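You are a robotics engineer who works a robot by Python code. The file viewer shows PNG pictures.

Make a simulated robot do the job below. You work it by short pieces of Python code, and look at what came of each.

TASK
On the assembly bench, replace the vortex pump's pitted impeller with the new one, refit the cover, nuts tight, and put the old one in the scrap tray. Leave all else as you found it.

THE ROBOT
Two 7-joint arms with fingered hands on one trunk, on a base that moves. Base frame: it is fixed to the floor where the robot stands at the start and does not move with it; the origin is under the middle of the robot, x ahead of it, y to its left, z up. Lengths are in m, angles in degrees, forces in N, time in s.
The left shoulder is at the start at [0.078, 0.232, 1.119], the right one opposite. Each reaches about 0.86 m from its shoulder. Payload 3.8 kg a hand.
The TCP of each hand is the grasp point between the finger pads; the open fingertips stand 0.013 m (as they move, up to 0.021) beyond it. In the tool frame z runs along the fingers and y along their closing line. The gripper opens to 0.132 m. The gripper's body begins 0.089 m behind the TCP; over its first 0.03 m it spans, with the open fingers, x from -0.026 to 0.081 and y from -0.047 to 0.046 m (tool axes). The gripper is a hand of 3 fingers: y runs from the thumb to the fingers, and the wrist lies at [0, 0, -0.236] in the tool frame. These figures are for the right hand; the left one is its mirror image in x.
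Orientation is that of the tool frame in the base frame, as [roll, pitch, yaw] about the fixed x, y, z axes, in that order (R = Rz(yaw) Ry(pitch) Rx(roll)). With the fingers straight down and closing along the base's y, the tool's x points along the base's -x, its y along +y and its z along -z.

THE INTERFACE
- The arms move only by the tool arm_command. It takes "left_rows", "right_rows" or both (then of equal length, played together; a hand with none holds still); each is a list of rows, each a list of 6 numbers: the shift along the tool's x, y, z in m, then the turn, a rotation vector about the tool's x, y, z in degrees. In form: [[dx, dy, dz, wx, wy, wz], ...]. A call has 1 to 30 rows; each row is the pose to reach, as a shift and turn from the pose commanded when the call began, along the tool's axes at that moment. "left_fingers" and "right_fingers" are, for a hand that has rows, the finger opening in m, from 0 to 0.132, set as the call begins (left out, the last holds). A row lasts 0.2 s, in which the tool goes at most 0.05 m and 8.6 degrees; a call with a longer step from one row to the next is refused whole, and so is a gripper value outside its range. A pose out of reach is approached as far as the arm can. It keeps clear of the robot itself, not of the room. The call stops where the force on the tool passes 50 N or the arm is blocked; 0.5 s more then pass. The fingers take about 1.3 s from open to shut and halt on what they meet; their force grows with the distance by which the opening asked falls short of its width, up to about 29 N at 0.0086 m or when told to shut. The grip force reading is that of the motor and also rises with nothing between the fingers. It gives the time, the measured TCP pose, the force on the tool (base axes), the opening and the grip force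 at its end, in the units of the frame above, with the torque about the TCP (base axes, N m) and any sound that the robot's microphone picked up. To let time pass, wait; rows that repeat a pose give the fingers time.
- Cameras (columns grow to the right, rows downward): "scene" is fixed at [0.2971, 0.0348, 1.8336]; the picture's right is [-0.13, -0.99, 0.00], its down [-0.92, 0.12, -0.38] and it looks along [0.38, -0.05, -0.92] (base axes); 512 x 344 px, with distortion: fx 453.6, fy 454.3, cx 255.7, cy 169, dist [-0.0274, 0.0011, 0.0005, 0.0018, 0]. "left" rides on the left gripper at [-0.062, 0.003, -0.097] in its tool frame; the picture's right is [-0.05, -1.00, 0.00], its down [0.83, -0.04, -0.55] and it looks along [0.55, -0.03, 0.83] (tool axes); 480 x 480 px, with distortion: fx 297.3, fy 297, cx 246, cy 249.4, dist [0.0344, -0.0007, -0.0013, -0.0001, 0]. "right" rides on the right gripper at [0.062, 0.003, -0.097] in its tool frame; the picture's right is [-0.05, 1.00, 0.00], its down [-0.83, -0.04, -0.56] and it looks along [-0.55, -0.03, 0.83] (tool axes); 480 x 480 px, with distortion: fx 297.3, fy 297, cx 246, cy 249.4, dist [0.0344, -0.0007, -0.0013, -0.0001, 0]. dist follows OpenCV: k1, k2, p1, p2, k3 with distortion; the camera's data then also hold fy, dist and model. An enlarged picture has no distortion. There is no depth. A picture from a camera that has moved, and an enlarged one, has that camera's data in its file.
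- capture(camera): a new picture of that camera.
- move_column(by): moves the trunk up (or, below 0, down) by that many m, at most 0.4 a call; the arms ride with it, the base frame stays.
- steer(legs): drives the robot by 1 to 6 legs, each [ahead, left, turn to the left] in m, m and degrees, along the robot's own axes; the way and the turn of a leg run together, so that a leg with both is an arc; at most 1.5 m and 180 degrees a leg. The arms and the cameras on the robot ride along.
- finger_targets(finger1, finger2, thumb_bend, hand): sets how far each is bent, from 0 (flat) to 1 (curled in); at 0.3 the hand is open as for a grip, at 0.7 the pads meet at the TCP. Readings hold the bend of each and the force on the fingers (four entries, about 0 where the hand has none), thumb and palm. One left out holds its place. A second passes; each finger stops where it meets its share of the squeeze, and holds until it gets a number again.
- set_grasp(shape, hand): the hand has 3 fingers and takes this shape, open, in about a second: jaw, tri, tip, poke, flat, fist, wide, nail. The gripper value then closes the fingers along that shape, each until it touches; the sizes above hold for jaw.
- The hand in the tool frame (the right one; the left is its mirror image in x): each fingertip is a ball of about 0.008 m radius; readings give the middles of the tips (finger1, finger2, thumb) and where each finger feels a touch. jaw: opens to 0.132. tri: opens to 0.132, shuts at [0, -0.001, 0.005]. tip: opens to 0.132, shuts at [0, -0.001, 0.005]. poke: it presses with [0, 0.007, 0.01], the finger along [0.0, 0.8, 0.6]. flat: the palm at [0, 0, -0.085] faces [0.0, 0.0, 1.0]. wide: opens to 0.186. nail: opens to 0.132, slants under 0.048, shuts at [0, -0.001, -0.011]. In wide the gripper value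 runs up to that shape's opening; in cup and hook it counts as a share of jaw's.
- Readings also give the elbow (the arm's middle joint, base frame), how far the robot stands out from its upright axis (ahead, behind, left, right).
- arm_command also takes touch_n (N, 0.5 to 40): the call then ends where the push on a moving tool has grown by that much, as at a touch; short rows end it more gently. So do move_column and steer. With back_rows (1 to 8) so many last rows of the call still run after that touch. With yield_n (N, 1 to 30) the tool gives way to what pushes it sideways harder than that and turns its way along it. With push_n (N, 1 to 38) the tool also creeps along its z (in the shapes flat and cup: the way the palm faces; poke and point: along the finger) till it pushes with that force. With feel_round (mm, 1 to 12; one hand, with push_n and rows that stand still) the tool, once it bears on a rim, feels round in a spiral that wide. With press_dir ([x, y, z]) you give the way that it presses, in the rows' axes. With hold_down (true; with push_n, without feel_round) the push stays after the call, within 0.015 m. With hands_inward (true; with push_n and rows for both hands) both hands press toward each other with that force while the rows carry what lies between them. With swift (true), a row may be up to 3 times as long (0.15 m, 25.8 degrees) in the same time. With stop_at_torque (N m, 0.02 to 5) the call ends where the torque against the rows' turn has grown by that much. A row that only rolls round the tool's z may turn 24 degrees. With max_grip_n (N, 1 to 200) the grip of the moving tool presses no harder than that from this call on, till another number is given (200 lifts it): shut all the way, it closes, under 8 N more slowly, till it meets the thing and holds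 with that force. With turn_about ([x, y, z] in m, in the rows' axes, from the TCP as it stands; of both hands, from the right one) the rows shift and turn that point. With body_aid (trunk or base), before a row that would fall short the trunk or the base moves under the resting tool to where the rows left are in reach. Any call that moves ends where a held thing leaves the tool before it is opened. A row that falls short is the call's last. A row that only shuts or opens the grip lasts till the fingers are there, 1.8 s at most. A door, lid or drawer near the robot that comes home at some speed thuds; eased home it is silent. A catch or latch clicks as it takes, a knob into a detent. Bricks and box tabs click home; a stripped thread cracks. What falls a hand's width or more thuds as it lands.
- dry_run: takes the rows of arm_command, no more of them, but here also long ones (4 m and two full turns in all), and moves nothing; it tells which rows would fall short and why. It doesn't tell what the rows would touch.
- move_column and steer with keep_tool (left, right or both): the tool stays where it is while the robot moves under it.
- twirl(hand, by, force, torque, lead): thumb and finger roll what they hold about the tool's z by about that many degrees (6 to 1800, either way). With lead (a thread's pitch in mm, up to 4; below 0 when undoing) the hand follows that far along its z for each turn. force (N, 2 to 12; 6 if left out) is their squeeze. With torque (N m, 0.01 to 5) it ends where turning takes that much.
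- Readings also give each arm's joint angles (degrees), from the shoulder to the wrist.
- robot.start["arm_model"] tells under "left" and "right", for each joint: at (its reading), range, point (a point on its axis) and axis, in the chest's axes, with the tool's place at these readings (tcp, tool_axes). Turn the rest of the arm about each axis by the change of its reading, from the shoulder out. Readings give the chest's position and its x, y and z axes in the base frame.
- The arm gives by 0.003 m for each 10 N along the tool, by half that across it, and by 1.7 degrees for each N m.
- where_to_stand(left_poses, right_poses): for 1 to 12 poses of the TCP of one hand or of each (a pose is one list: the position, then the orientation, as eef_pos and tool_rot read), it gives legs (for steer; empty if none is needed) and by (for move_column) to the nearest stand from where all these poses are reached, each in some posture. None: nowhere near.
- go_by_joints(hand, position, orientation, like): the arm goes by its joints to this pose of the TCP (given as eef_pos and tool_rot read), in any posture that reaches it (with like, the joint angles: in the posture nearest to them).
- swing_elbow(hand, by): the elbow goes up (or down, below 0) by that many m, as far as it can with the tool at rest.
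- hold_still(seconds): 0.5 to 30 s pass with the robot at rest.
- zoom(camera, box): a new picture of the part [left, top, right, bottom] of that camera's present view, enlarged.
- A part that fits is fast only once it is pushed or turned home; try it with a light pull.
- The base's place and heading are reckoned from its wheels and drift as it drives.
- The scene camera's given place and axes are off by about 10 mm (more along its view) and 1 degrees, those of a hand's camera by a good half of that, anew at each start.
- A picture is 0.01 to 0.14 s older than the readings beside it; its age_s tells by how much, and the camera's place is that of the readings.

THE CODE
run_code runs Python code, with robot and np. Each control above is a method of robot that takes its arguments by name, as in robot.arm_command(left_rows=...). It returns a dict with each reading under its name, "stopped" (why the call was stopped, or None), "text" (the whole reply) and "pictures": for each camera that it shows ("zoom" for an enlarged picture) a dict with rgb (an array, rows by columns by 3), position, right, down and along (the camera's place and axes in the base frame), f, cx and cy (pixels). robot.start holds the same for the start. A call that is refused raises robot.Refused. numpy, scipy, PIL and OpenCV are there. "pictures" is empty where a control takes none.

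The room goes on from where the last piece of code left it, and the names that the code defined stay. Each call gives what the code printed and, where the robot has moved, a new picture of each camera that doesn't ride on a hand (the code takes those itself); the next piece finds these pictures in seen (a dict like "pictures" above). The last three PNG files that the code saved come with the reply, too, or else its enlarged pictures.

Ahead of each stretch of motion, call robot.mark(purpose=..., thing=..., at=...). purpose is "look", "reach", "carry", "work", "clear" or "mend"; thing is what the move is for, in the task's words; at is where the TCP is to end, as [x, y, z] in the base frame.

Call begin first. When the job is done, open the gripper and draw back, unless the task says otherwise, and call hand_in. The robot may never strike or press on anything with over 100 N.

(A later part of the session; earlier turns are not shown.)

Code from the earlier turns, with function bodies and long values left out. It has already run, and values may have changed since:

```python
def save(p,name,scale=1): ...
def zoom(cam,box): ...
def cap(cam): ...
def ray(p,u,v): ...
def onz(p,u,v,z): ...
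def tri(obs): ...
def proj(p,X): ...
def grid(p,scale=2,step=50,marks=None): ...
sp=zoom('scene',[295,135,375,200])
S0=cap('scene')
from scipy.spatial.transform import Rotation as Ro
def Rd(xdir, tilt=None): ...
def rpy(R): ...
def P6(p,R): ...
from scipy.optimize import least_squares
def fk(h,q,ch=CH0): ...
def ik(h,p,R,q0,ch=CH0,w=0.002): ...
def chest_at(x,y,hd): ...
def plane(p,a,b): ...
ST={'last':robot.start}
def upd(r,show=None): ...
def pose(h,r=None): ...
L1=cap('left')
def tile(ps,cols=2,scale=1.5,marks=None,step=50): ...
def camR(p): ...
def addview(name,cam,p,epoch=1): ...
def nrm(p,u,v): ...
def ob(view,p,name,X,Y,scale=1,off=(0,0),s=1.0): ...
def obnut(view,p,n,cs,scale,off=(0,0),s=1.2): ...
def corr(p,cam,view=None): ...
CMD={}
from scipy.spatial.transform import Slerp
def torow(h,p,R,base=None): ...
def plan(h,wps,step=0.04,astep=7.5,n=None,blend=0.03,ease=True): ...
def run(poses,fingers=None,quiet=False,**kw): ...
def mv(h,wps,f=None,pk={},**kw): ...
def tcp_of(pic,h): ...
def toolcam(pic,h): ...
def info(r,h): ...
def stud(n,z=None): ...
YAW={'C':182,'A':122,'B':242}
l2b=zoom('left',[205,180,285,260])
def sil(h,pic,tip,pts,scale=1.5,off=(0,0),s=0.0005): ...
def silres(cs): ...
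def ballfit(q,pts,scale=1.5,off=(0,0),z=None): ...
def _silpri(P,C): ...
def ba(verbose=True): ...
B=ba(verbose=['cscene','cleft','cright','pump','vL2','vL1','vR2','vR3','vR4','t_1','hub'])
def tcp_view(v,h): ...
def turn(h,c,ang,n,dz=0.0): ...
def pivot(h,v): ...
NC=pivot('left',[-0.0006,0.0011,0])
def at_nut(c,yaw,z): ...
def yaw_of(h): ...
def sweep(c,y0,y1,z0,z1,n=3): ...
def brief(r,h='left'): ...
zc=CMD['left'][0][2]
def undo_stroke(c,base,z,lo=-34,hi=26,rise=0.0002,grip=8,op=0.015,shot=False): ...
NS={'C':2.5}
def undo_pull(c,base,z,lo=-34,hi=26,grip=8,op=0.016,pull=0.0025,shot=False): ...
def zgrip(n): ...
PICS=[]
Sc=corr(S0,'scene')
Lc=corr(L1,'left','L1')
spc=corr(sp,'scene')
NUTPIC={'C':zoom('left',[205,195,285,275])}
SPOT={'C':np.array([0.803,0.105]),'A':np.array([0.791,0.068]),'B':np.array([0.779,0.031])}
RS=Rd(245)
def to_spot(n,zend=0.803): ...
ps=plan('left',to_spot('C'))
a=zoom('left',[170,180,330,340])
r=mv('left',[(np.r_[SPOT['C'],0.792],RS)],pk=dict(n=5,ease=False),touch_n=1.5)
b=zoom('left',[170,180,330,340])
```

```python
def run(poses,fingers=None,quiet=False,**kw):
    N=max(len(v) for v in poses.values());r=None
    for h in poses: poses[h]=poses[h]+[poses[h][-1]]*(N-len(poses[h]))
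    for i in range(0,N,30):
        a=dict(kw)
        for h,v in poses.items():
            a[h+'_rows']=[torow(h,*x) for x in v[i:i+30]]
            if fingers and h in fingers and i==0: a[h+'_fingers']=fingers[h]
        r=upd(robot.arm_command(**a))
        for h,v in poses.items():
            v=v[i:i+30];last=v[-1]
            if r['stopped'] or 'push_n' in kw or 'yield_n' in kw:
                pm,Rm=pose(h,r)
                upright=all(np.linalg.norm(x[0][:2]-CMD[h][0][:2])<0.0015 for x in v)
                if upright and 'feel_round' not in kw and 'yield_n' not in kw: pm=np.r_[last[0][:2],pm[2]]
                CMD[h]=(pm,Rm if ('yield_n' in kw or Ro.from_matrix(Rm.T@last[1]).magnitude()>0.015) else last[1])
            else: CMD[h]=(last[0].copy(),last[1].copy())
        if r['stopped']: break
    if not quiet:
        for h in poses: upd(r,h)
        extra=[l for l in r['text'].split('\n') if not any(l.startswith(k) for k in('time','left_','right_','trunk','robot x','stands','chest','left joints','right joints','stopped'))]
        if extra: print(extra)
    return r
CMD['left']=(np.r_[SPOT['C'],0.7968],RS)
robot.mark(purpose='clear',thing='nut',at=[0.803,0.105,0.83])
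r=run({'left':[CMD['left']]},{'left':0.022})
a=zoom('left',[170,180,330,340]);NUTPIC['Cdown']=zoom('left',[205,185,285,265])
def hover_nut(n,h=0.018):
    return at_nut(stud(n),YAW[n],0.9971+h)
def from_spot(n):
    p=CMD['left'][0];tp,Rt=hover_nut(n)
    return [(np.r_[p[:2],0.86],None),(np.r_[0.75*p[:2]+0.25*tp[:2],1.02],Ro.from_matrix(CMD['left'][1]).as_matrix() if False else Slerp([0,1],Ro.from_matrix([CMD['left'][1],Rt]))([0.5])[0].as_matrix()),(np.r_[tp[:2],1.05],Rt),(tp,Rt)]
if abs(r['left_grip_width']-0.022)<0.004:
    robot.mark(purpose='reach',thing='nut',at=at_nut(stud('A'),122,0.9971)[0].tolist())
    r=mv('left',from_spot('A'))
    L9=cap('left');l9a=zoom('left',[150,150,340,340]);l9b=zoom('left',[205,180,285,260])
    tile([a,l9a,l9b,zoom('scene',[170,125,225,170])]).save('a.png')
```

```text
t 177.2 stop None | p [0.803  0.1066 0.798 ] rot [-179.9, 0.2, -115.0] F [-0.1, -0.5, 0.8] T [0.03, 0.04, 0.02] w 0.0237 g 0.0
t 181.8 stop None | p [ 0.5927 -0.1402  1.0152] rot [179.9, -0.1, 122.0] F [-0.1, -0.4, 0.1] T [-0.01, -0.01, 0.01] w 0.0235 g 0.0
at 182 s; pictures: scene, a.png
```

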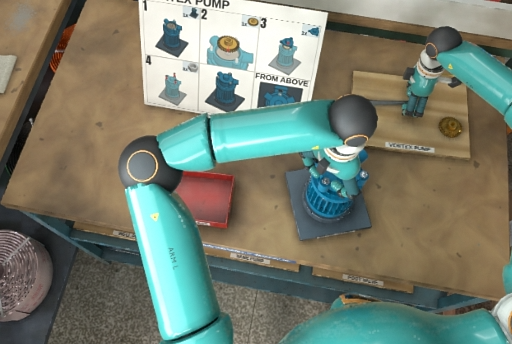

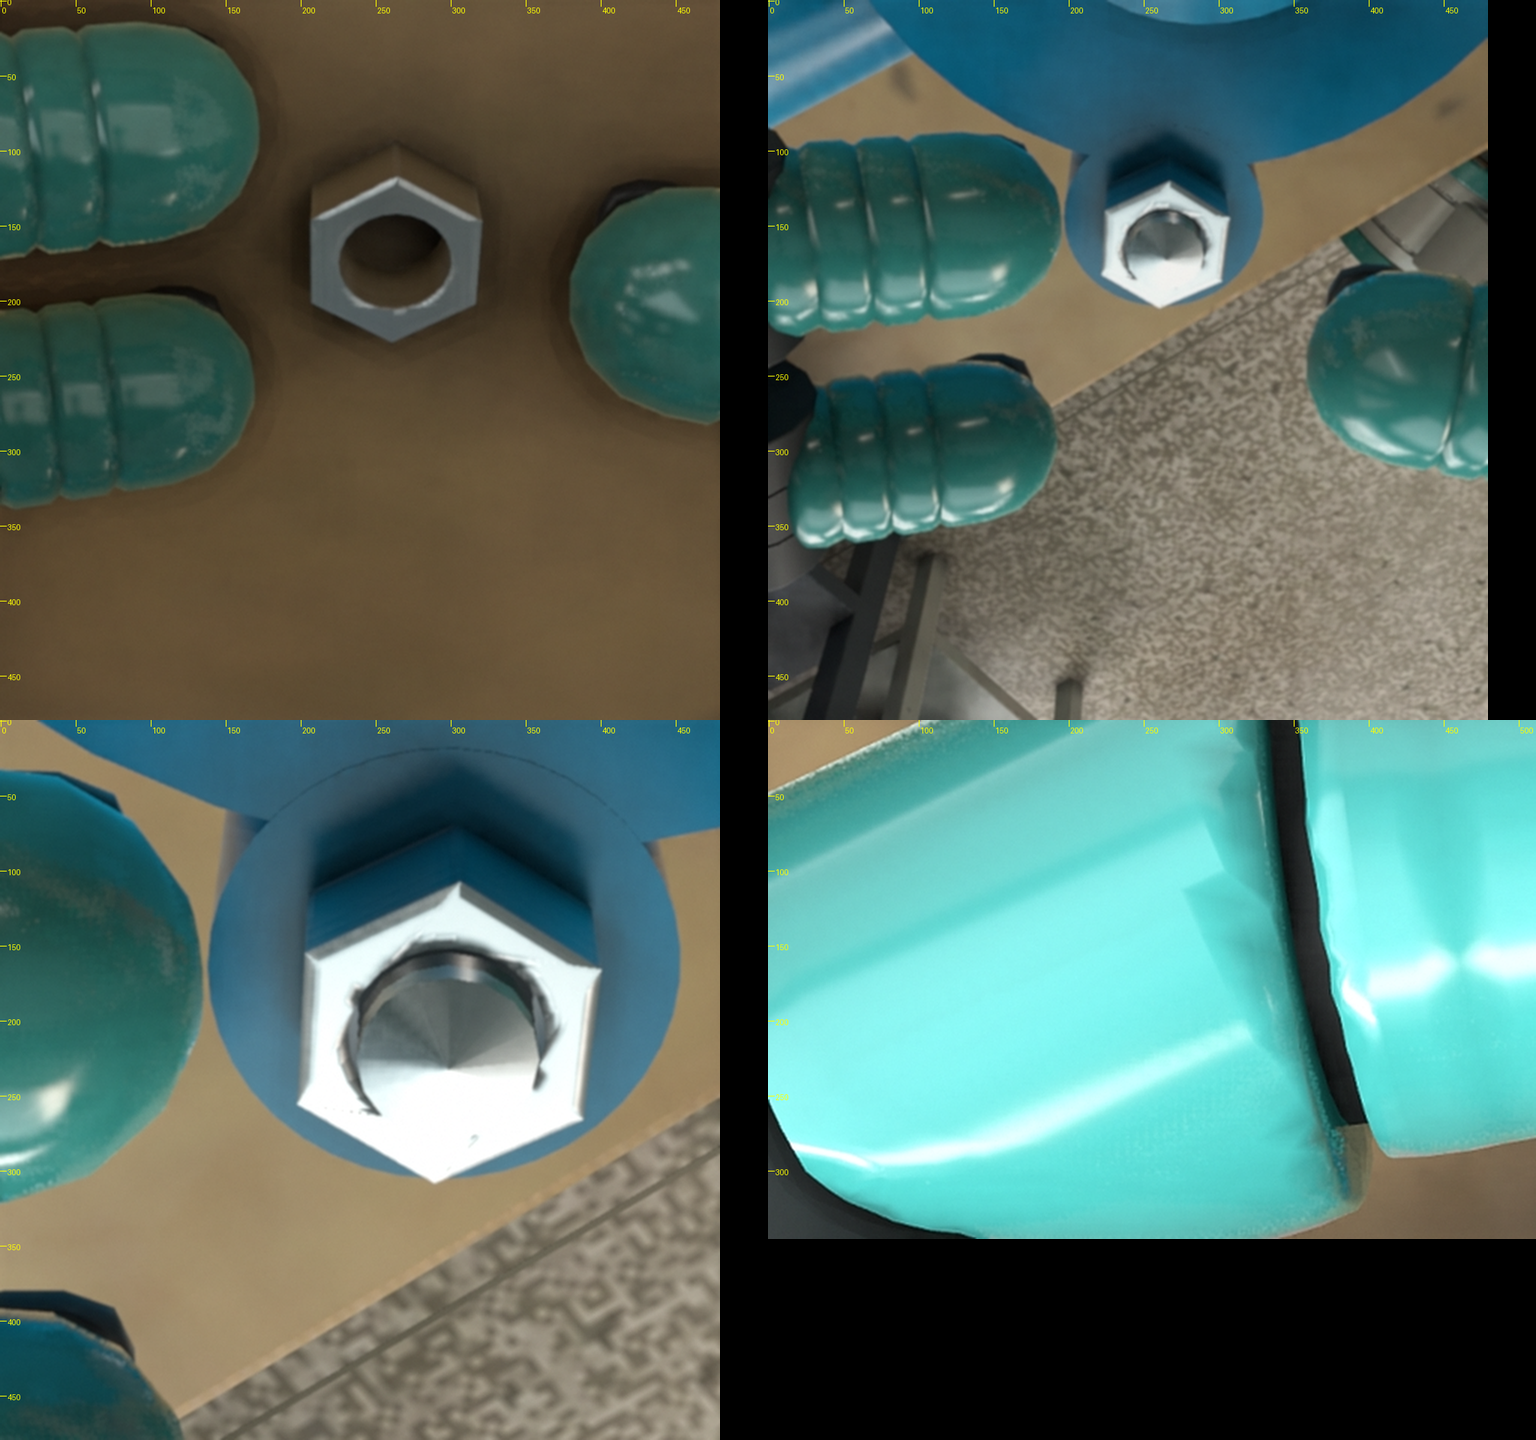

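```python
def hexfit(pic,h,cs,scale=1.5,off=(0,0),z=None,r=0.0075):
    q=toolcam(pic,h);uv=np.array([((X-off[0])/scale-.5,(Y-off[1])/scale-.5) for X,Y in cs])
    P0=np.array([onz(q,*x,0.0 if z is None else z) for x in uv]);c0=P0.mean(0)
    a0=np.arctan2(*(P0[0]-c0)[1::-1]);sg=np.sign(np.cross(P0[0]-c0,P0[1]-c0)[2])
    def f(x):
        a=x[3]+sg*np.arange(6)*np.pi/3;zz=x[2] if z is None else z
        return np.r_[(proj(q,np.c_[x[0]+r*np.cos(a),x[1]+r*np.sin(a),np.full(6,zz)])-uv).ravel(),1e-3*x[2]]
    s=least_squares(f,np.r_[c0,a0],x_scale=1e-3);x=s.x.copy()
    if z is not None: x[2]=z
    return x[:3],np.degrees(x[3]),np.abs(s.fun).max()
cs=[(459,882),(306,956),(299,1104),(435,1183),(582,1119),(600,969)]
print(hexfit(l9b,'left',cs,off=(0,720)));print(hexfit(l9b,'left',cs,off=(0,720),z=1.0151-1.0056))
cs2=[(419,776),(279,843),(271,986),(400,1061),(537,1001),(549,858)]
print(hexfit(l2b,'left',cs2,off=(0,720)))
print(tcp_of(L9,'left')[0],CMD['left'][0],stud('A'))
```

```text
(array([0.0002, 0.0002, 0.0092]), np.float64(-179.8928080785898), np.float64(0.9604568546373855))
(array([0.0004, 0.0002, 0.0095]), np.float64(-179.89279189730107), np.float64(1.189890663450626))
(array([0.    , 0.0018, 0.0207]), np.float64(-179.78816286623007), np.float64(0.9611046092229572))
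[ 0.5915 -0.1405  1.015 ] [ 0.5905 -0.1411  1.0151] [ 0.5915 -0.1405  1.0056]
at 182 s; pictures: none, as the robot has not moved
```

```python
NCs={'C':NC.copy(),'A':pivot('left',[0.0003,0.0002,0])}
zA=CMD['left'][0][2]-0.0178
r=mv('left',[at_nut(NCs['A'],122,zA)],f=0.018,pk=dict(n=3));info(r,'left')
robot.mark(purpose='work',thing='nut',at=CMD['left'][0].tolist())
r=run({'left':[CMD['left']]+sweep(NCs['A'],122,134,zA,zA,6)},{'left':0.0},max_grip_n=12,stop_at_torque=0.08);info(r,'left')
a=zoom('left',[170,180,330,340]);save(a,'a.png',2)
```

```text
t 182.9 stop None | p [ 0.5889 -0.1394  0.9971] rot [179.9, 0.0, 122.0] F [0.6, 0.0, 1.0] T [0.0, -0.01, 0.02] w 0.0176 g 0.1
  tips [[-0.0115, 0.0157, -0.0109], [0.012, 0.0158, -0.011], [-0.0003, -0.0176, -0.0118]] ff [0.0, 0.0, 0.0, 0.0, 0.0, 0.0] touch None
t 185.0 stop None | p [ 0.5903 -0.1404  0.9974] rot [179.9, 0.1, 134.2] F [0.1, -0.5, 0.6] T [0.02, 0.02, 0.0] w 0.0023 g 5.2
  tips [[-0.0121, 0.0093, -0.0106], [0.0122, 0.0072, -0.0119], [-0.0005, -0.0108, -0.0114]] ff [4.8, 3.3, 0.0, 0.0, 4.1, 0.0] touch [[-0.0077, 0.005, -0.0043], [0.0064, 0.0022, -0.0066], [-0.0006, -0.0036, -0.0082]]
at 185 s; pictures: scene, a.png
```

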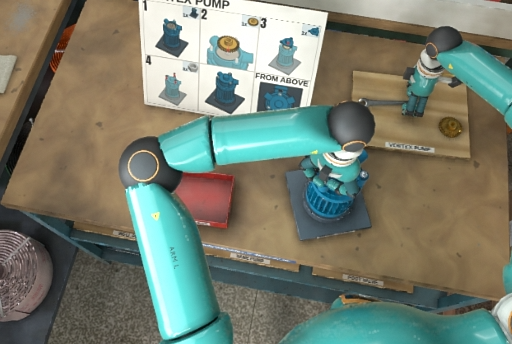

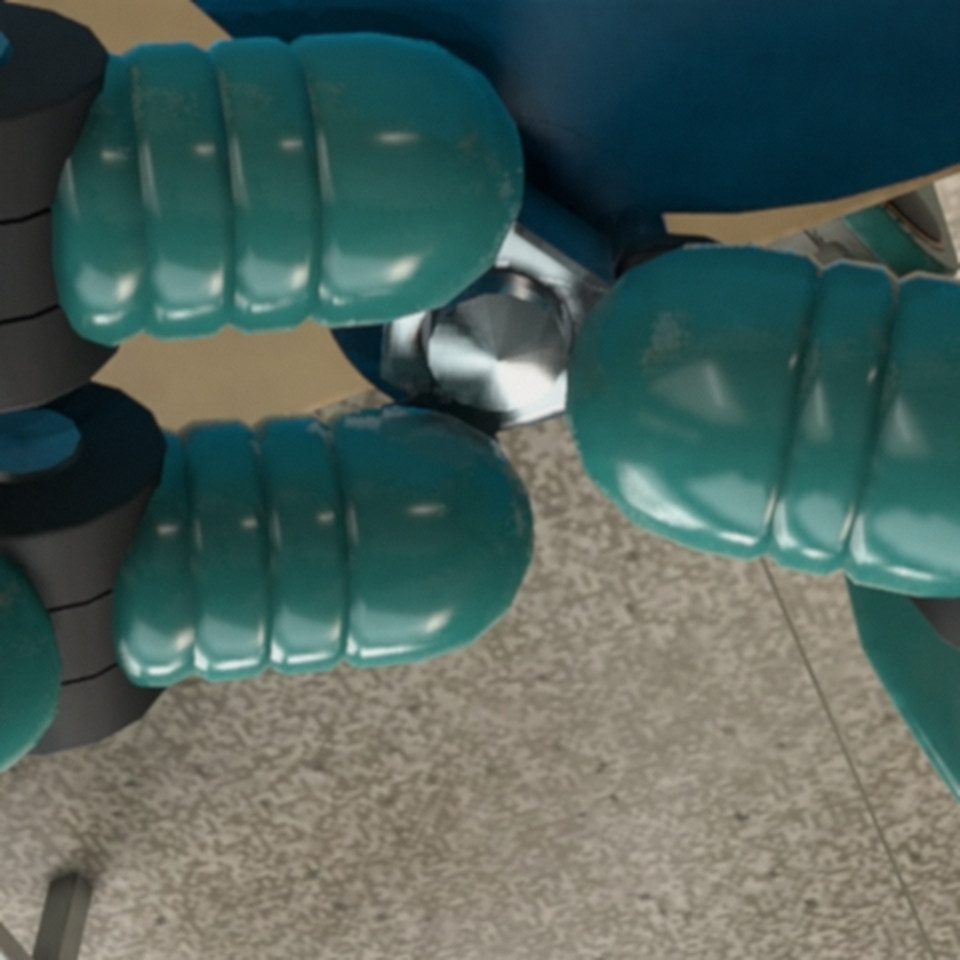

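```python
def stroke(c,y0,y1,z0,z1,grip=8,op=0.016,pull=None,shot=False,**kw):
    yc=y0+((yaw_of('left')-y0+180)%360-180)
    n=max(1,int(np.ceil(abs(yc-y0)/21)))
    r1=run({'left':[CMD['left']]+sweep(c,yc,y0,CMD['left'][0][2],z0,n)},{'left':op},quiet=True,swift=True)
    if r1['stopped']: print('OPEN',brief(r1));return r1
    if shot: PICS.append(zoom('left',[205,195,285,275]))
    ps=[CMD['left']]+sweep(c,y0,y1,z0,z1)
    if pull: ps+=[at_nut(c,y1,z1+pull)]*3
    r2=run({'left':ps},{'left':0.0},quiet=True,swift=True,max_grip_n=grip,**kw)
    r2['open_ff']=max(r1['left_finger forces'])
    return r2
def undo(n,z0,ns,lo,hi):
    c=NCs[n];base=YAW[n]
    while ns<33:
        z=z0+max(0,ns*0.000208-0.0035);pl=ns+1>=27
        r=stroke(c,base+lo,base+hi,z,z+0.0002,pull=0.0025 if pl else None,shot=int(ns) in(1,12,24));ns+=1
        if pl or int(ns)%6==0 or r['stopped']: print(round(ns,1),brief(r),r.get('left_mean force'),r.get('open_ff'))
        if r['stopped'] or min(r['left_finger forces'][i] for i in(0,1,4))<0.8 or r.get('open_ff',0)>1.5: print('check',brief(r));return ns,False
        if pl and r['left_mean force'][2]>-1.0: return ns,True
    return ns,False
r=run({'left':sweep(NCs['A'],134,157,zA,zA+0.0001,2)},swift=True,quiet=True);print(brief(r))
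PICS=[]
NS['A'],free=undo('A',zA,0.58,-25,35);print(NS,free)
PICS.append(zoom('left',[205,195,285,275]));tile(PICS).save('a.png')
```

```text
t185.9 z0.9973 F[1.4, -1.9, 2.5] Tz-0.01 w0.0021 ff[5.4, 3.0, 5.7] tipy[0.0093, 0.0072, -0.0108] tipz[-0.0106, -0.0119, -0.0114]
6.6 t209.3 z0.9994 F[0.9, -0.7, 4.7] Tz-0.04 w0.0039 ff[5.6, 3.4, 5.7] tipy[0.0094, 0.0071, -0.0125] tipz[-0.0122, -0.0129, -0.0123] None 0.1
12.6 t233.3 z0.9968 F[-0.2, -1.1, -0.7] Tz0.0 w0.0027 ff[4.4, 3.5, 7.0] tipy[0.0074, 0.0065, -0.0123] tipz[-0.0109, -0.0112, -0.0127] None 0.2
18.6 t255.9 z0.9979 F[0.2, -1.4, 0.0] Tz-0.02 w0.0014 ff[4.5, 3.8, 6.8] tipy[0.0062, 0.0074, -0.0115] tipz[-0.0116, -0.011, -0.0121] None 0.1
24.6 t278.8 z0.9994 F[-1.0, -3.2, -0.3] Tz-0.01 w0.0034 ff[3.4, 1.0, 4.8] tipy[0.0088, 0.0064, -0.0112] tipz[-0.0111, -0.0114, -0.0132] None 0.0
27.6 t290.2 z1.0010 F[-0.8, -1.3, -1.1] Tz0.02 w0.0017 ff[6.5, 2.8, 6.5] tipy[0.009, 0.0056, -0.011] tipz[-0.0092, -0.0119, -0.0125] [-0.83, -2.09, -2.07] 0.1
28.6 t294.1 z1.0005 F[-0.6, -1.7, -4.1] Tz0.01 w0.0015 ff[7.3, 4.4, 5.8] tipy[0.0068, 0.0058, -0.0117] tipz[-0.01, -0.0115, -0.0122] [-0.05, -1.97, -3.28] 0.1
29.6 t298.2 z1.0030 F[-0.1, -1.5, -0.2] Tz0.0 w0.0026 ff[3.8, 1.2, 4.5] tipy[0.0087, 0.006, -0.0109] tipz[-0.0107, -0.0126, -0.0134] [-0.45, -1.9, 0.35] 0.1
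{'C': 32.5, 'A': 29.58} True
at 298 s; pictures: scene, a.png
```

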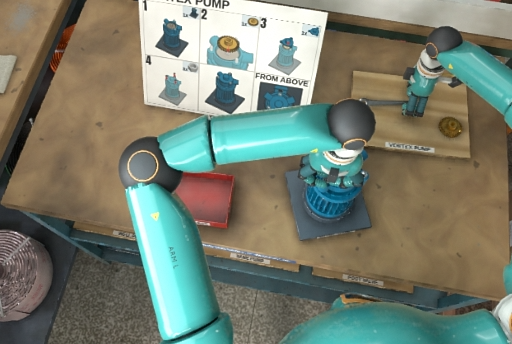

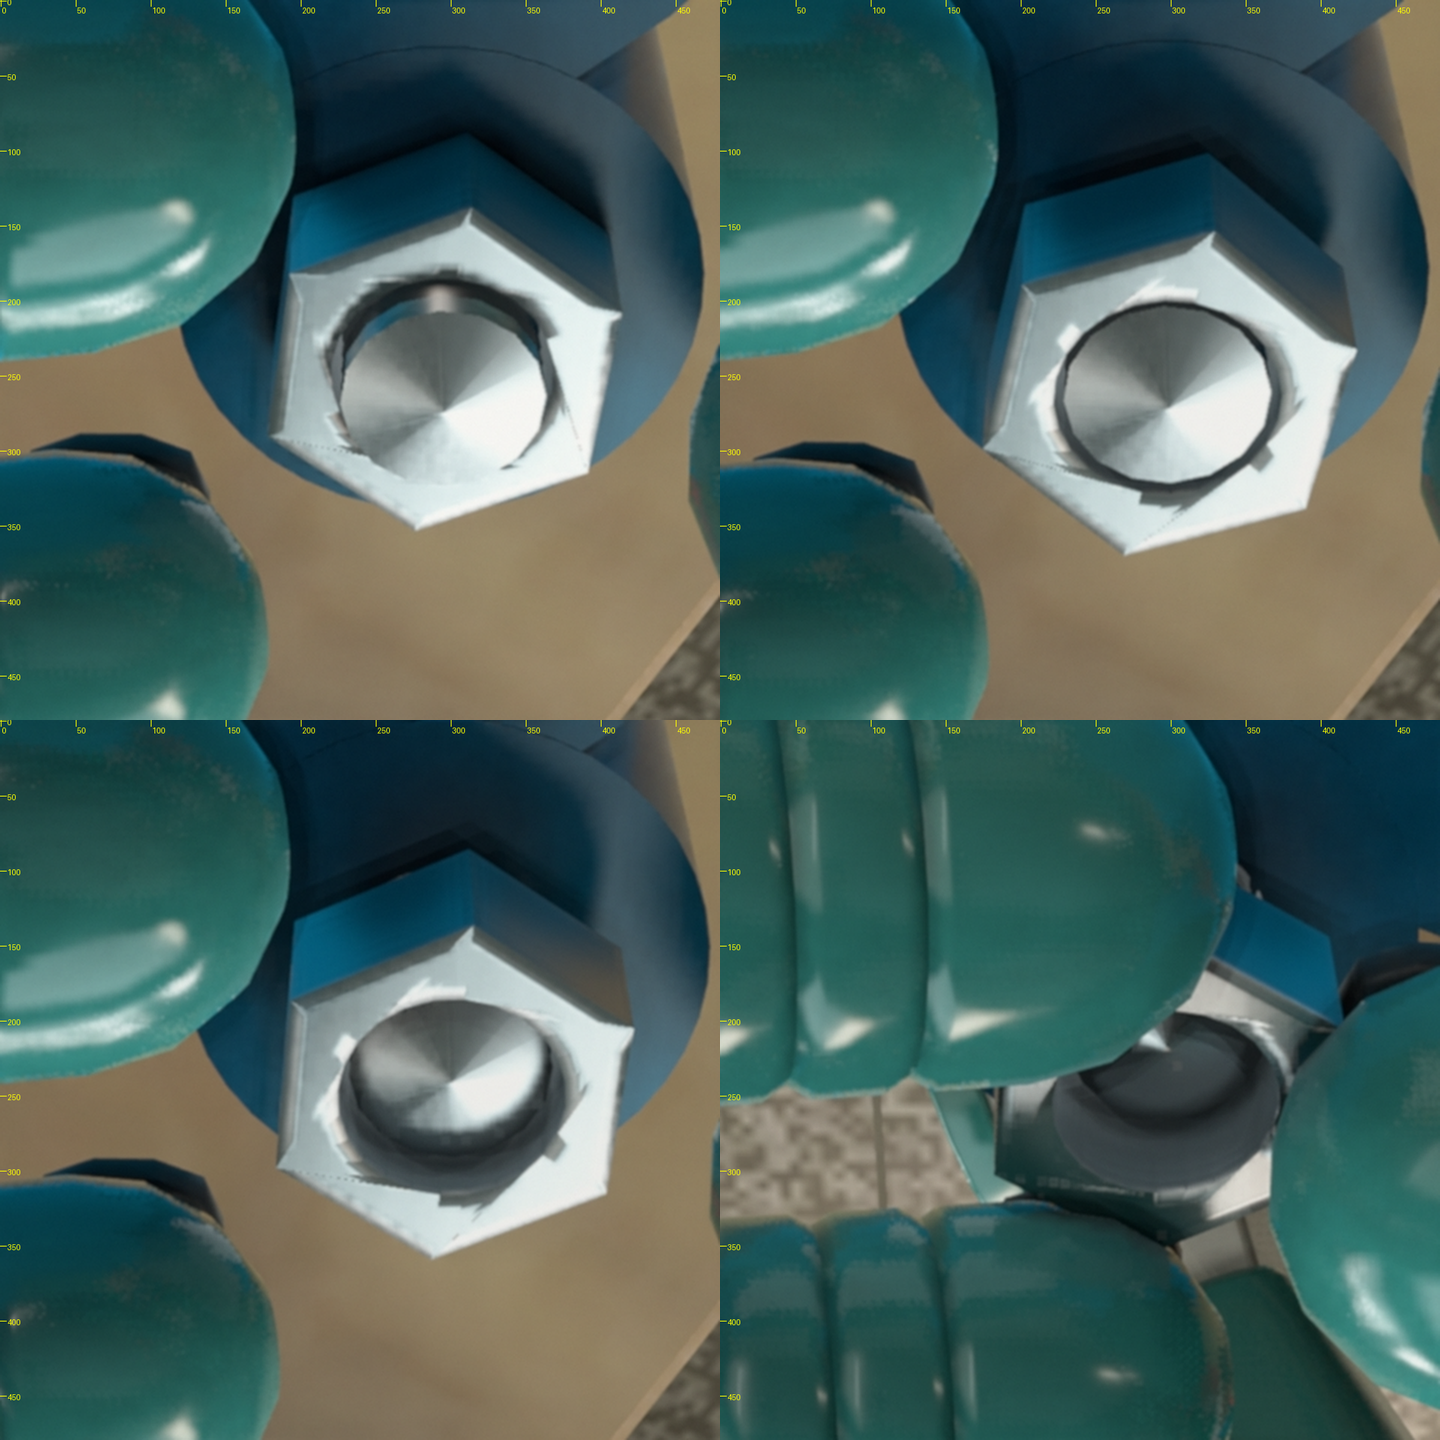

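```python
robot.mark(purpose='carry',thing='nut',at=[*SPOT['A'],0.797])
r=run({'left':[(CMD['left'][0]+[0,0,0.003*k],CMD['left'][1]) for k in(1,2,3)]},quiet=True);print(brief(r))
def held(r): return min(r['left_finger forces'][i] for i in(0,1,4))>0.8 and r['left_fingertips'][2][1]<-0.009
def to_spot(n,zend=0.7972):
    p=CMD['left'][0];s=SPOT[n]
    return [(np.r_[p[:2],1.045],None),(np.r_[0.25*p[:2]+0.75*s,1.0] ,Slerp([0,1],Ro.from_matrix([CMD['left'][1],RS]))([0.6])[0].as_matrix()),(np.r_[s,0.88],RS),(np.r_[s,0.805],RS)]
def setdown(n):
    ps=plan('left',to_spot(n))+[(np.r_[SPOT[n],z],RS) for z in(0.8005,0.7972)]
    r=run({'left':ps});info(r,'left');return r
if held(r) and abs(r['left_wrist_force'][2])<2:
    r=setdown('A')
    a=zoom('left',[170,180,330,340])
    if held(r):
        robot.mark(purpose='clear',thing='nut',at=[*SPOT['A'],0.83])
        r=run({'left':[CMD['left']]},{'left':0.022})
        b=cap('left');NUTPIC['Adown']=zoom('left',[205,185,285,265])
        robot.mark(purpose='reach',thing='nut',at=at_nut(stud('B'),242,0.9971)[0].tolist())
        r=mv('left',from_spot('B'))
        L10=cap('left');l10a=zoom('left',[150,150,340,340]);l10b=zoom('left',[205,180,285,260])
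        tile([a,b,l10b,l10a]).save('a.png')
```

```text
t299.2 z1.0117 F[0.1, 0.3, -0.6] Tz-0.01 w0.0017 ff[4.5, 1.8, 3.2] tipy[0.0088, 0.0051, -0.0109] tipz[-0.0096, -0.0123, -0.0134]
t 301.0 stop stopped in row 7 (left hand): the held thing left the tool; the commanded pose is now the measured one | p [ 0.6727 -0.0557  1.0207] rot [-180.0, 0.1, -174.7] F [0.4, -0.4, -0.2] T [0.0, 0.02, 0.02] w 0.0001 g 6.0
['heard: thud']
  tips [[-0.0113, 0.0031, -0.0122], [0.0112, 0.0026, -0.0121], [-0.0004, -0.0074, -0.013]] ff [0.0, 0.0, 0.0, 0.0, 0.0, 0.0] touch None
at 301 s; pictures: scene, 311_zoom.png
```

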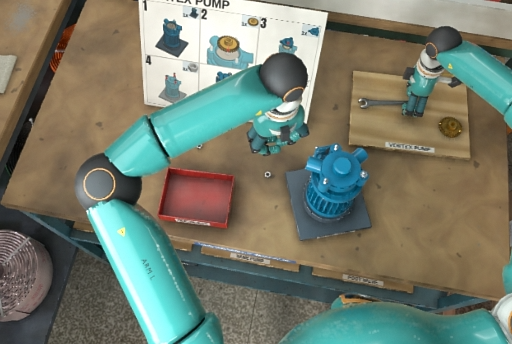

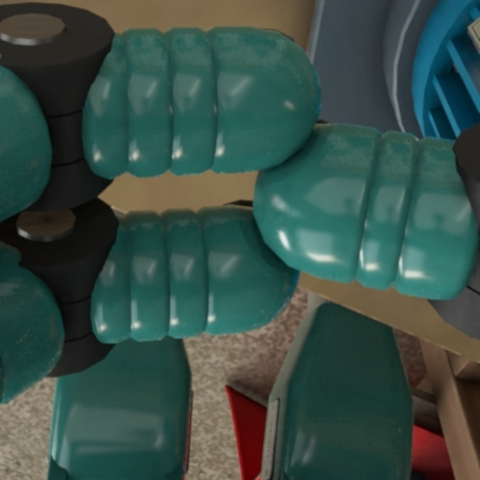

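```python
s5=zoom('scene',[235,150,300,200]);s6=zoom('scene',[180,125,245,175])
L11=cap('left')
tile([s5,s6,L11,zoom('left',[150,60,330,240])]).save('a.png')
```

```text
at 301 s; pictures: a.png
```

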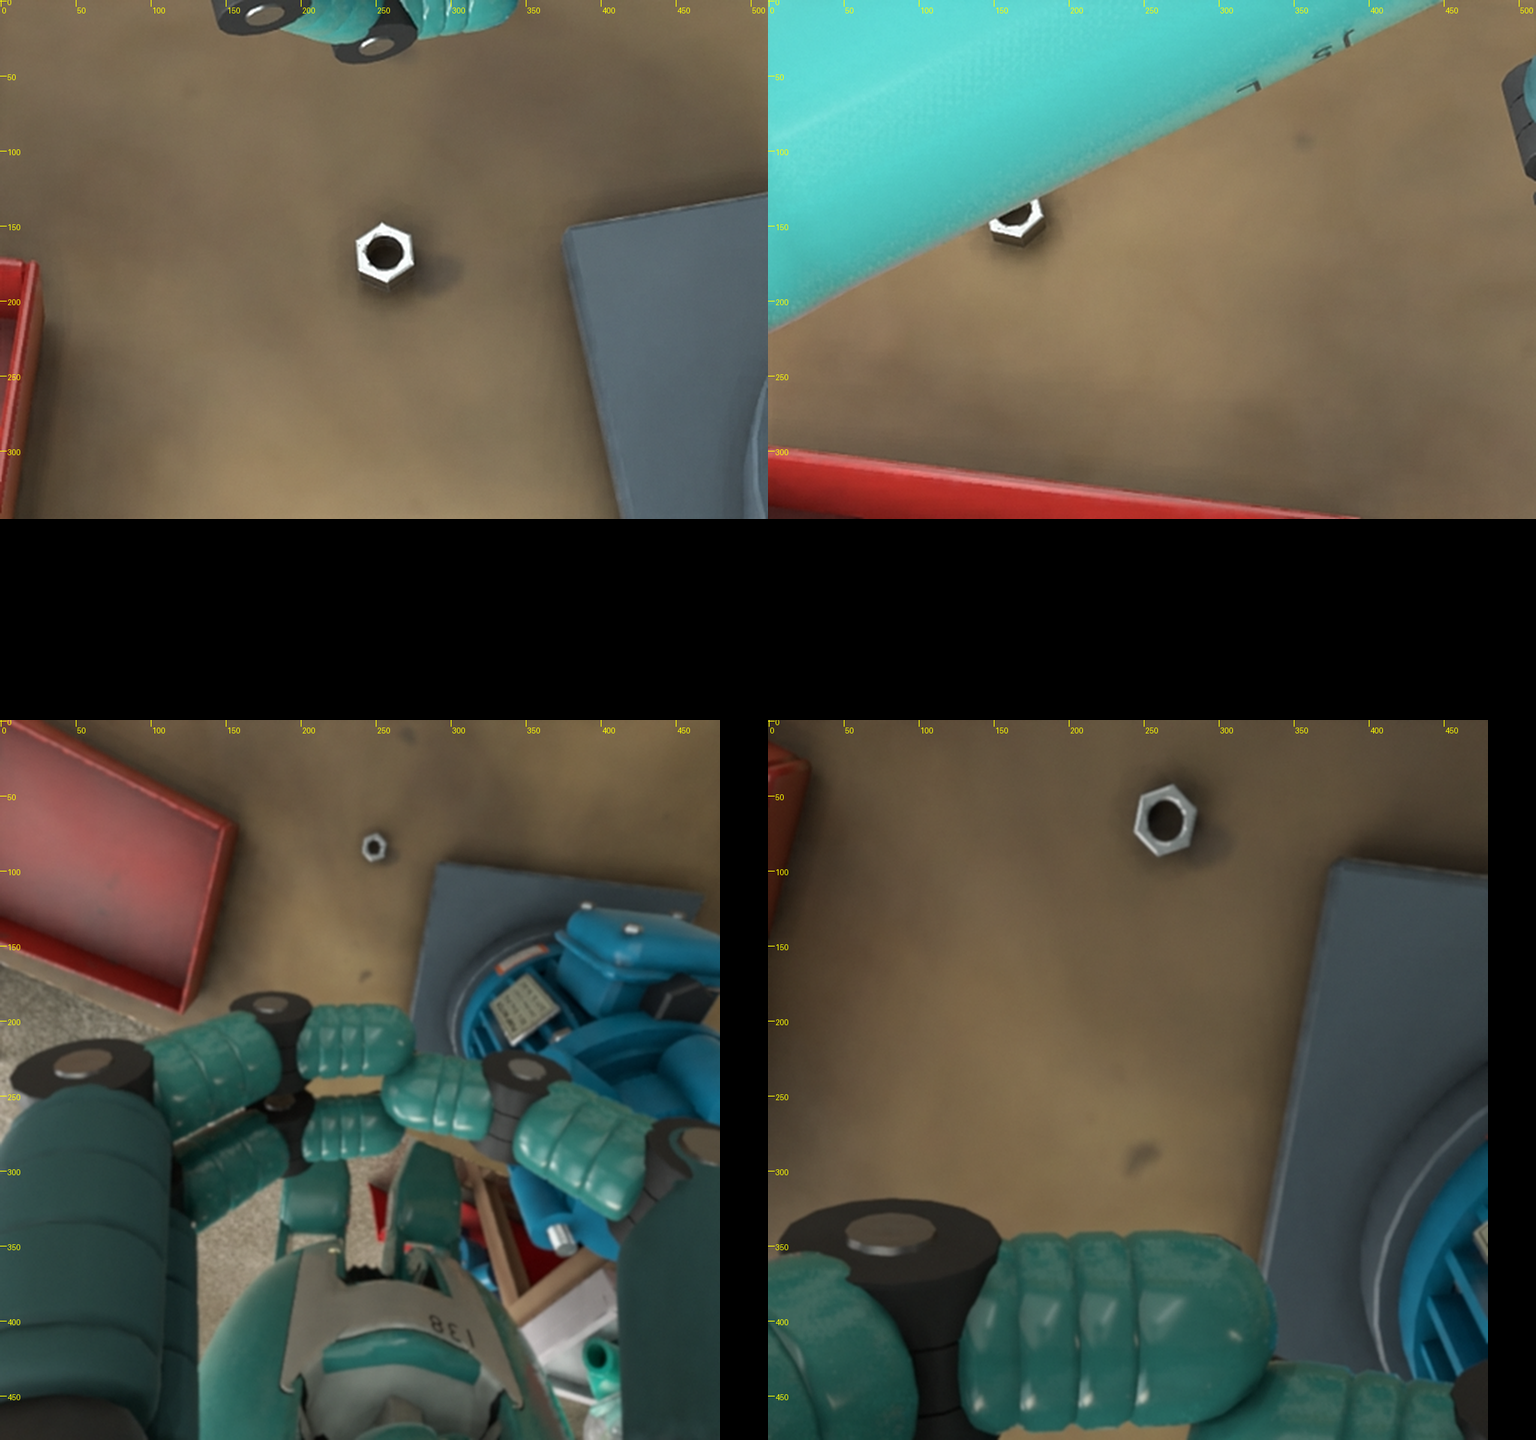

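```python
print(onz(corr(s5,'scene'),385/1.5-.5,253/1.5-.5,0.806))
robot.mark(purpose='reach',thing='nut',at=at_nut(stud('B'),242,0.9971)[0].tolist())
tp,Rt=hover_nut('B')
p=CMD['left'][0]
r=mv('left',[(np.r_[0.7*p[:2]+0.3*tp[:2],1.048],Rd(203)),(np.r_[tp[:2],1.048],Rt),(tp,Rt)],f=0.020)
L10=cap('left');l10a=zoom('left',[150,150,340,340]);l10b=zoom('left',[205,180,285,260])
tile([l10b,l10a]).save('a.png');print(tcp_of(L10,'left')[0],CMD['left'][0])
```

```text
[ 0.6994 -0.0496  0.806 ]
t 303.7 stop None | p [ 0.5946 -0.2173  1.0181] rot [-180.0, 0.0, -117.9] F [0.0, -0.1, -0.5] T [0.01, 0.01, -0.02] w 0.0191 g 0.1
[ 0.595  -0.2168  1.0183] [ 0.5945 -0.2175  1.0151]
at 304 s; pictures: scene, a.png
```

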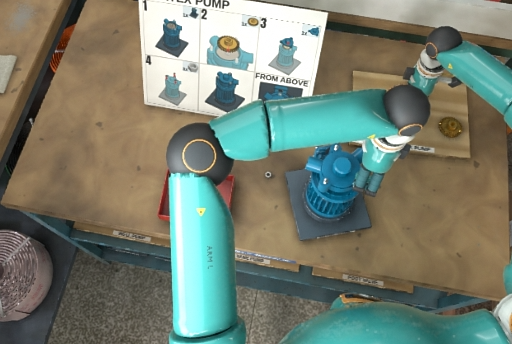

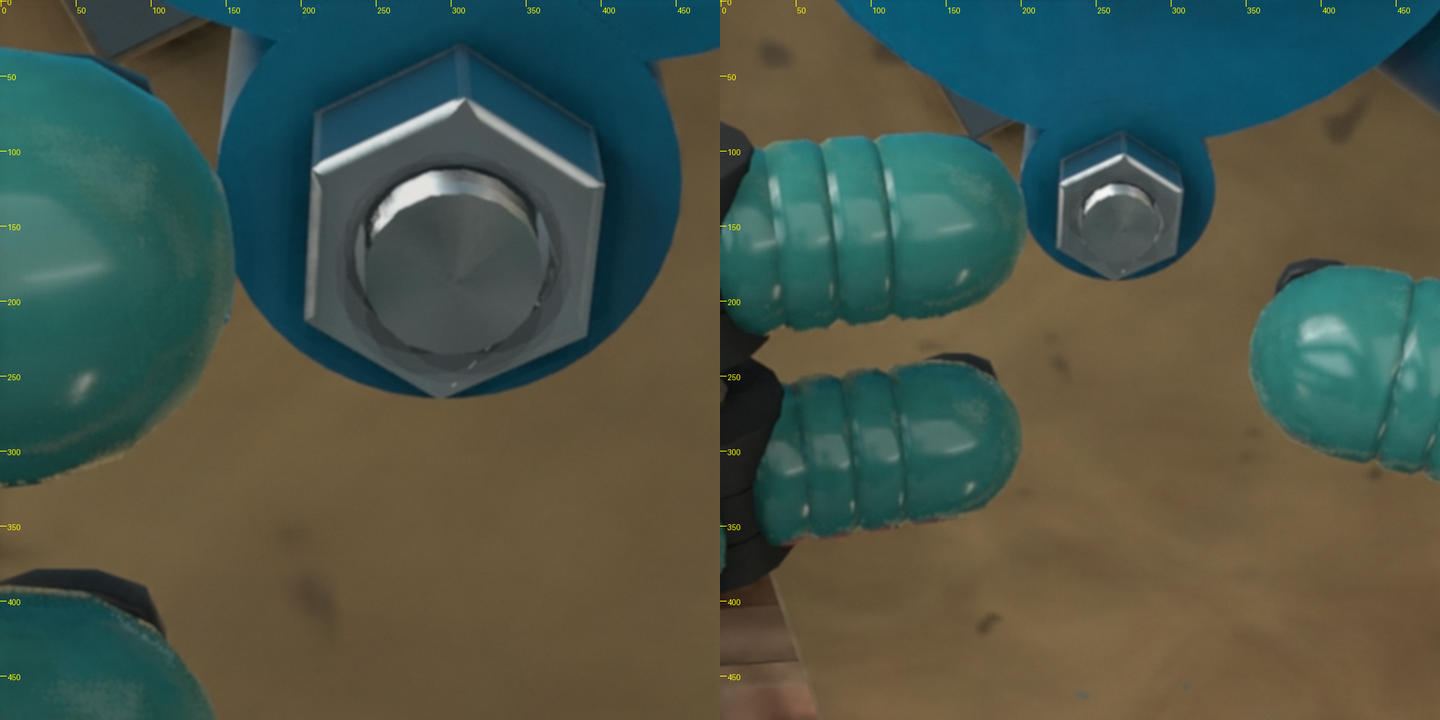

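```python
c,ang,e=hexfit(l10b,'left',[(464,98),(312,170),(305,319),(442,398),(588,336),(604,185)]);print(c,ang,e)
def resync(h,world,intool):
    """set my record of the commanded position from a seen point"""
    old=CMD[h][0];new=np.array(world)-CMD[h][1]@np.array(intool);CMD[h]=(new,CMD[h][1]);print('resync by',new-old)
resync('left',stud('B'),c)
NCs['B']=stud('B');zB=0.9971
r=mv('left',[at_nut(NCs['B'],242,zB)],f=0.017,pk=dict(n=3));info(r,'left')
robot.mark(purpose='work',thing='nut',at=CMD['left'][0].tolist())
r=run({'left':[CMD['left']]+sweep(NCs['B'],242,277,zB,zB+0.0001,5)},{'left':0.0},max_grip_n=12);info(r,'left')
def undo(n,z0,ns,lo,hi):
    c=NCs[n];base=YAW[n]
    while ns<33:
        z=z0;pl=ns+1>=29.3
        r=stroke(c,base+lo,base+hi,z,z+0.0002,pull=0.0025 if pl else None,shot=int(ns) in(1,14,27));ns+=1
        if pl or int(ns)%6==0 or r['stopped']: print(round(ns,1),brief(r),r.get('left_mean force'),r.get('open_ff'))
        if r['stopped'] or min(r['left_finger forces'][i] for i in(0,1,4))<0.8 or r.get('open_ff',0)>1.5: print('check',brief(r));return ns,False
        if pl and r['left_mean force'][2]>-1.0: return ns,True
    return ns,False
PICS=[]
if held(r):
    NS['B'],free=undo('B',zB,0.58,-25,35);print(NS,free)
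PICS.append(zoom('left',[205,195,285,275]));tile(PICS).save('a.png');info(ST['last'],'left')
```

```text
[-0.0017  0.      0.0118] 180.09172833813486 0.9792994296432767
resync by [-0.0019 -0.001   0.0023]
t 304.7 stop None | p [ 0.5964 -0.216   0.9968] rot [-179.8, 0.0, -118.0] F [0.3, 0.3, 0.6] T [0.0, 0.0, -0.02] w 0.018 g 0.1
  tips [[-0.0122, 0.0157, -0.0113], [0.012, 0.0168, -0.0111], [0.0, -0.0186, -0.0125]] ff [0.1, 0.0, 0.0, 0.1, 0.1, 0.0] touch None
t 306.7 stop None | p [ 0.596  -0.2158  0.9969] rot [-179.9, -0.1, -82.7] F [0.8, 3.5, 3.1] T [-0.03, -0.01, 0.0] w 0.0022 g 11.9
  tips [[-0.0124, 0.0086, -0.01], [0.0123, 0.009, -0.0096], [0.0, -0.011, -0.0119]] ff [8.3, 6.9, 0.0, 0.0, 11.1, 0.1] touch [[-0.0072, 0.002, -0.0051], [0.0069, 0.0034, -0.0044], [-0.0023, -0.0053, -0.0074]]
check t326.3 z0.9962 F[0.7, 1.2, 2.3] Tz0.0 w0.0056 ff[2.5, 0.5, 3.4] tipy[0.0067, 0.011, -0.0112] tipz[-0.0119, -0.0125, -0.0143]
{'C': 32.5, 'A': 29.58, 'B': 5.58} False
  tips [[-0.0118, 0.0067, -0.0119], [0.0129, 0.011, -0.0125], [-0.0002, -0.0112, -0.0143]] ff [2.5, 0.5, 0.1, 0.0, 3.4, 0.0] touch [[-0.0053, 0.0034, -0.008], [0.0055, 0.0056, -0.0068], [-0.0016, -0.0036, -0.0105]]
at 326 s; pictures: scene, a.png
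```

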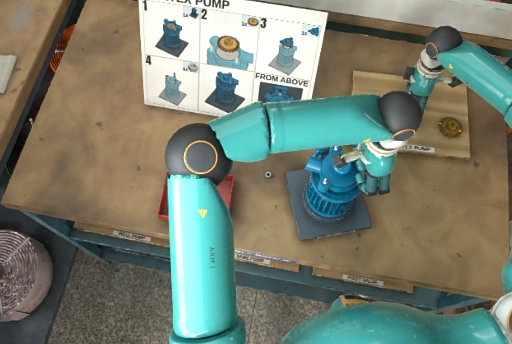

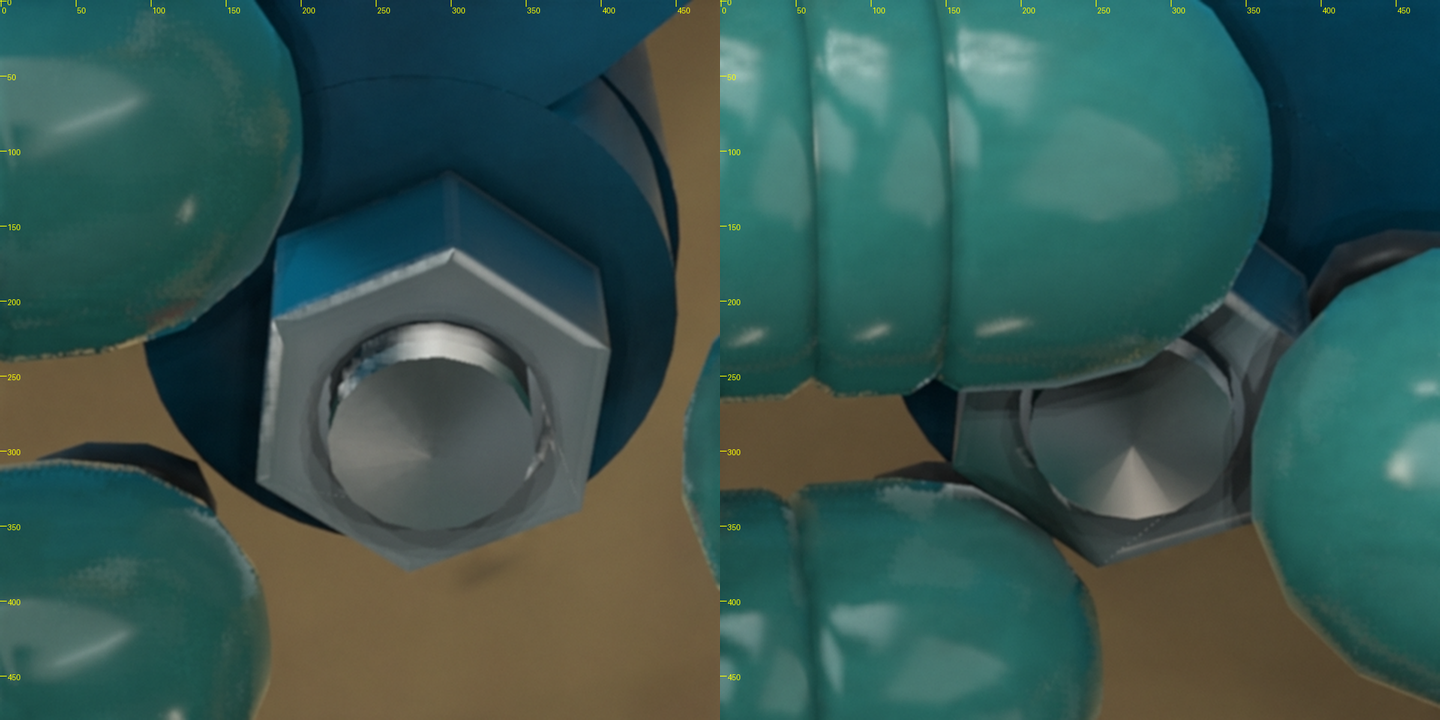

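```python
NCs['B']=NCs['B']+[-0.0009,0,0]
def undo(n,z0,ns,lo,hi):
    c=NCs[n];base=YAW[n]
    while ns<33:
        z=z0;pl=ns+1>=29.3
        r=stroke(c,base+lo,base+hi,z,z+0.0002,pull=0.0025 if pl else None,shot=int(ns) in(7,16,27));ns+=1
        if pl or int(ns)%6==0 or r['stopped']: print(round(ns,1),brief(r),r.get('left_mean force'),r.get('open_ff'))
        if r['stopped'] or r['left_finger forces'][4]<1.5 or r.get('open_ff',0)>1.5: print('check',brief(r));return ns,False
        if pl and r['left_mean force'][2]>-1.0: return ns,True
    return ns,False
PICS=[]
NS['B'],free=undo('B',zB,NS['B'],-25,35);print(NS,free)
PICS.append(zoom('left',[205,195,285,275]));tile(PICS).save('a.png');info(ST['last'],'left')
```

```text
6.6 t329.7 z0.9964 F[-0.9, 2.7, 1.0] Tz0.01 w0.0029 ff[6.7, 4.4, 3.9] tipy[0.0062, 0.0074, -0.0114] tipz[-0.0115, -0.0115, -0.0138] None 0.1
check t341.4 z0.9963 F[2.9, 0.3, 0.8] Tz0.01 w0.0056 ff[2.0, 0.8, 4.6] tipy[0.0093, 0.0082, -0.0112] tipz[-0.0121, -0.0128, -0.0131]
{'C': 32.5, 'A': 29.58, 'B': 9.58} False
  tips [[-0.0119, 0.0093, -0.0121], [0.0115, 0.0082, -0.0128], [0.0004, -0.0112, -0.0131]] ff [2.0, 0.8, 0.0, 0.0, 4.6, 0.0] touch [[-0.0071, 0.0038, -0.0047], [0.0047, 0.0059, -0.0098], [0.0018, -0.0049, -0.0079]]
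at 341 s; pictures: scene, a.png
```

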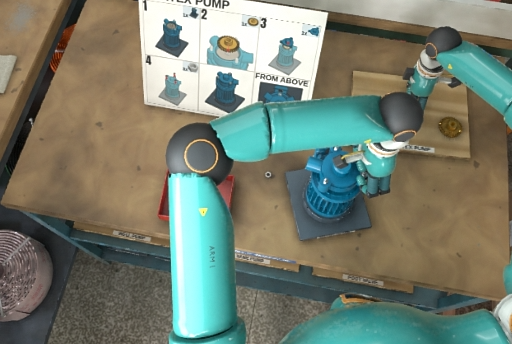

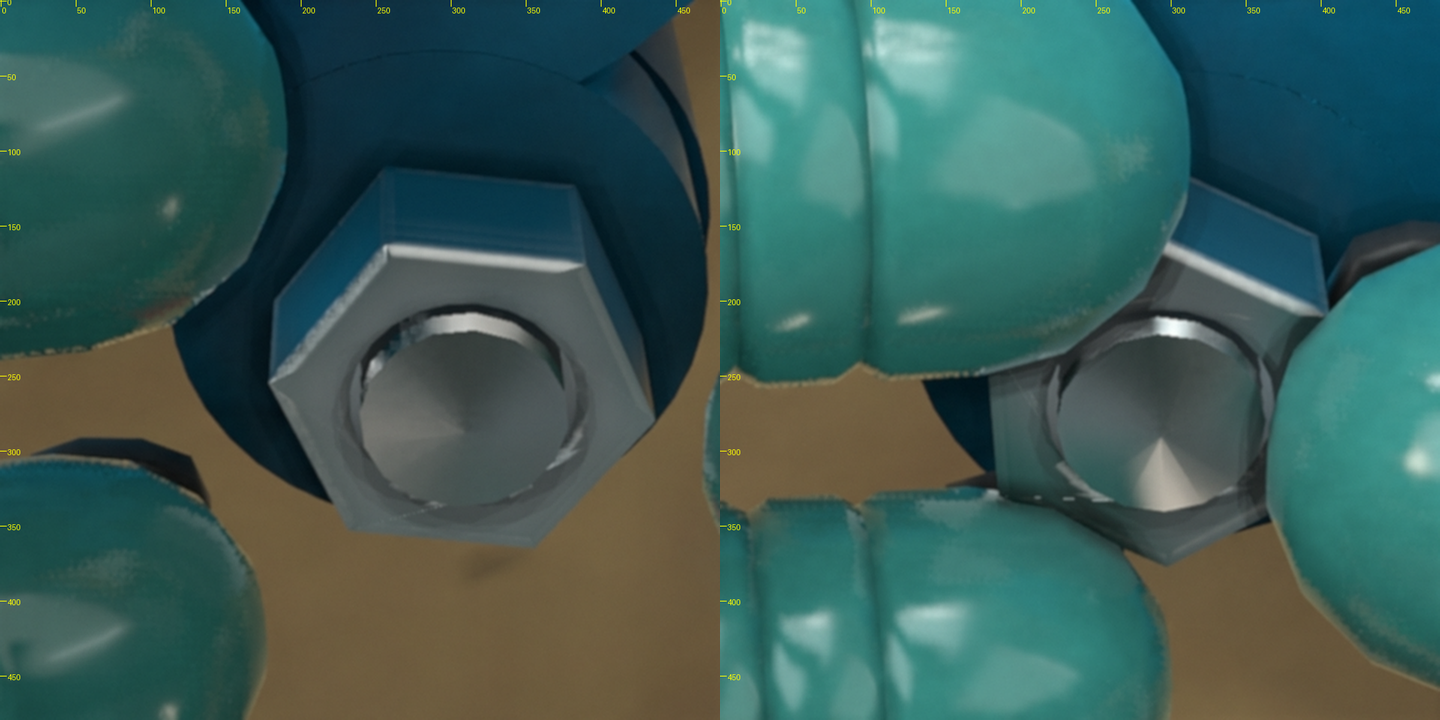

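```python
zB=0.9981
def stroke(c,y0,y1,z0,z1,grip=8,op=0.016,pull=None,shot=False,verbose=False,**kw):
    yc=y0+((yaw_of('left')-y0+180)%360-180)
    n=max(1,int(np.ceil(abs(yc-y0)/21)))
    r1=run({'left':[CMD['left']]+sweep(c,yc,y0,CMD['left'][0][2],z0,n)},{'left':op},quiet=True,swift=True)
    if verbose: print(' open',brief(r1),r1.get('left_touch'))
    if r1['stopped']: print('OPEN',brief(r1));return r1
    if shot: PICS.append(zoom('left',[205,195,285,275]))
    ps=[CMD['left']]+sweep(c,y0,y1,z0,z1)
    if pull: ps+=[at_nut(c,y1,z1+pull)]*3
    r2=run({'left':ps},{'left':0.0},quiet=True,swift=True,max_grip_n=grip,**kw)
    if verbose: print(' shut',brief(r2),r2.get('left_touch'))
    r2['open_ff']=max(r1['left_finger forces'])
    return r2
PICS=[]
for k in range(4): r=stroke(NCs['B'],217,277,zB,zB+0.0002,op=0.017,shot=True,verbose=True)
tile(PICS).save('a.png')
```

```text
open t343.6 z0.9972 F[0.1, 0.3, 0.1] Tz-0.03 w0.0163 ff[0.0, 0.0, 0.1] tipy[0.0151, 0.0161, -0.0172] tipz[-0.0109, -0.0109, -0.0115] None
 shut t345.4 z0.9963 F[-0.4, 1.7, 0.8] Tz-0.04 w0.0031 ff[4.3, 3.7, 5.0] tipy[0.009, 0.0065, -0.0117] tipz[-0.0111, -0.0115, -0.0117] [[-0.0058, 0.0038, -0.0069], [0.0072, 0.0015, -0.0063], [-0.0012, -0.0053, -0.0102]]
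 open t347.5 z0.9961 F[0.1, 0.4, 0.5] Tz-0.02 w0.0162 ff[0.0, 0.0, 0.1] tipy[0.0157, 0.0159, -0.0182] tipz[-0.0113, -0.0105, -0.0126] None
 shut t349.2 z0.9973 F[-0.2, 1.2, 0.1] Tz-0.01 w0.0016 ff[3.6, 5.1, 5.2] tipy[0.007, 0.0069, -0.0125] tipz[-0.0107, -0.0098, -0.0119] [[-0.0059, 0.0031, -0.007], [0.0074, 0.0027, -0.008], [-0.0011, -0.0063, -0.009]]
 open t351.3 z0.9965 F[0.0, 0.3, 0.3] Tz0.04 w0.0174 ff[0.1, 0.0, 0.0] tipy[0.0167, 0.0172, -0.0177] tipz[-0.0114, -0.0106, -0.0124] None
 shut t353.1 z0.9974 F[1.2, -0.9, 2.6] Tz0.0 w0.0033 ff[5.4, 4.5, 7.0] tipy[0.008, 0.0063, -0.013] tipz[-0.0102, -0.0113, -0.0126] [[-0.0071, 0.0043, -0.0061], [0.006, 0.0035, -0.0087], [0.0001, -0.0062, -0.0078]]
 open t355.3 z0.9957 F[0.4, 0.1, -0.3] Tz0.01 w0.0171 ff[0.1, 0.0, 0.0] tipy[0.0166, 0.0163, -0.0181] tipz[-0.0102, -0.0112, -0.0124] None
 shut t357.0 z0.9982 F[1.8, 0.6, 1.7] Tz0.01 w0.0032 ff[5.1, 3.5, 7.0] tipy[0.0085, 0.0089, -0.0118] tipz[-0.0117, -0.0105, -0.0123] [[-0.0071, 0.003, -0.0049], [0.0062, 0.0035, -0.0054], [-0.001, -0.006, -0.0077]]
at 357 s; pictures: scene, a.png
```

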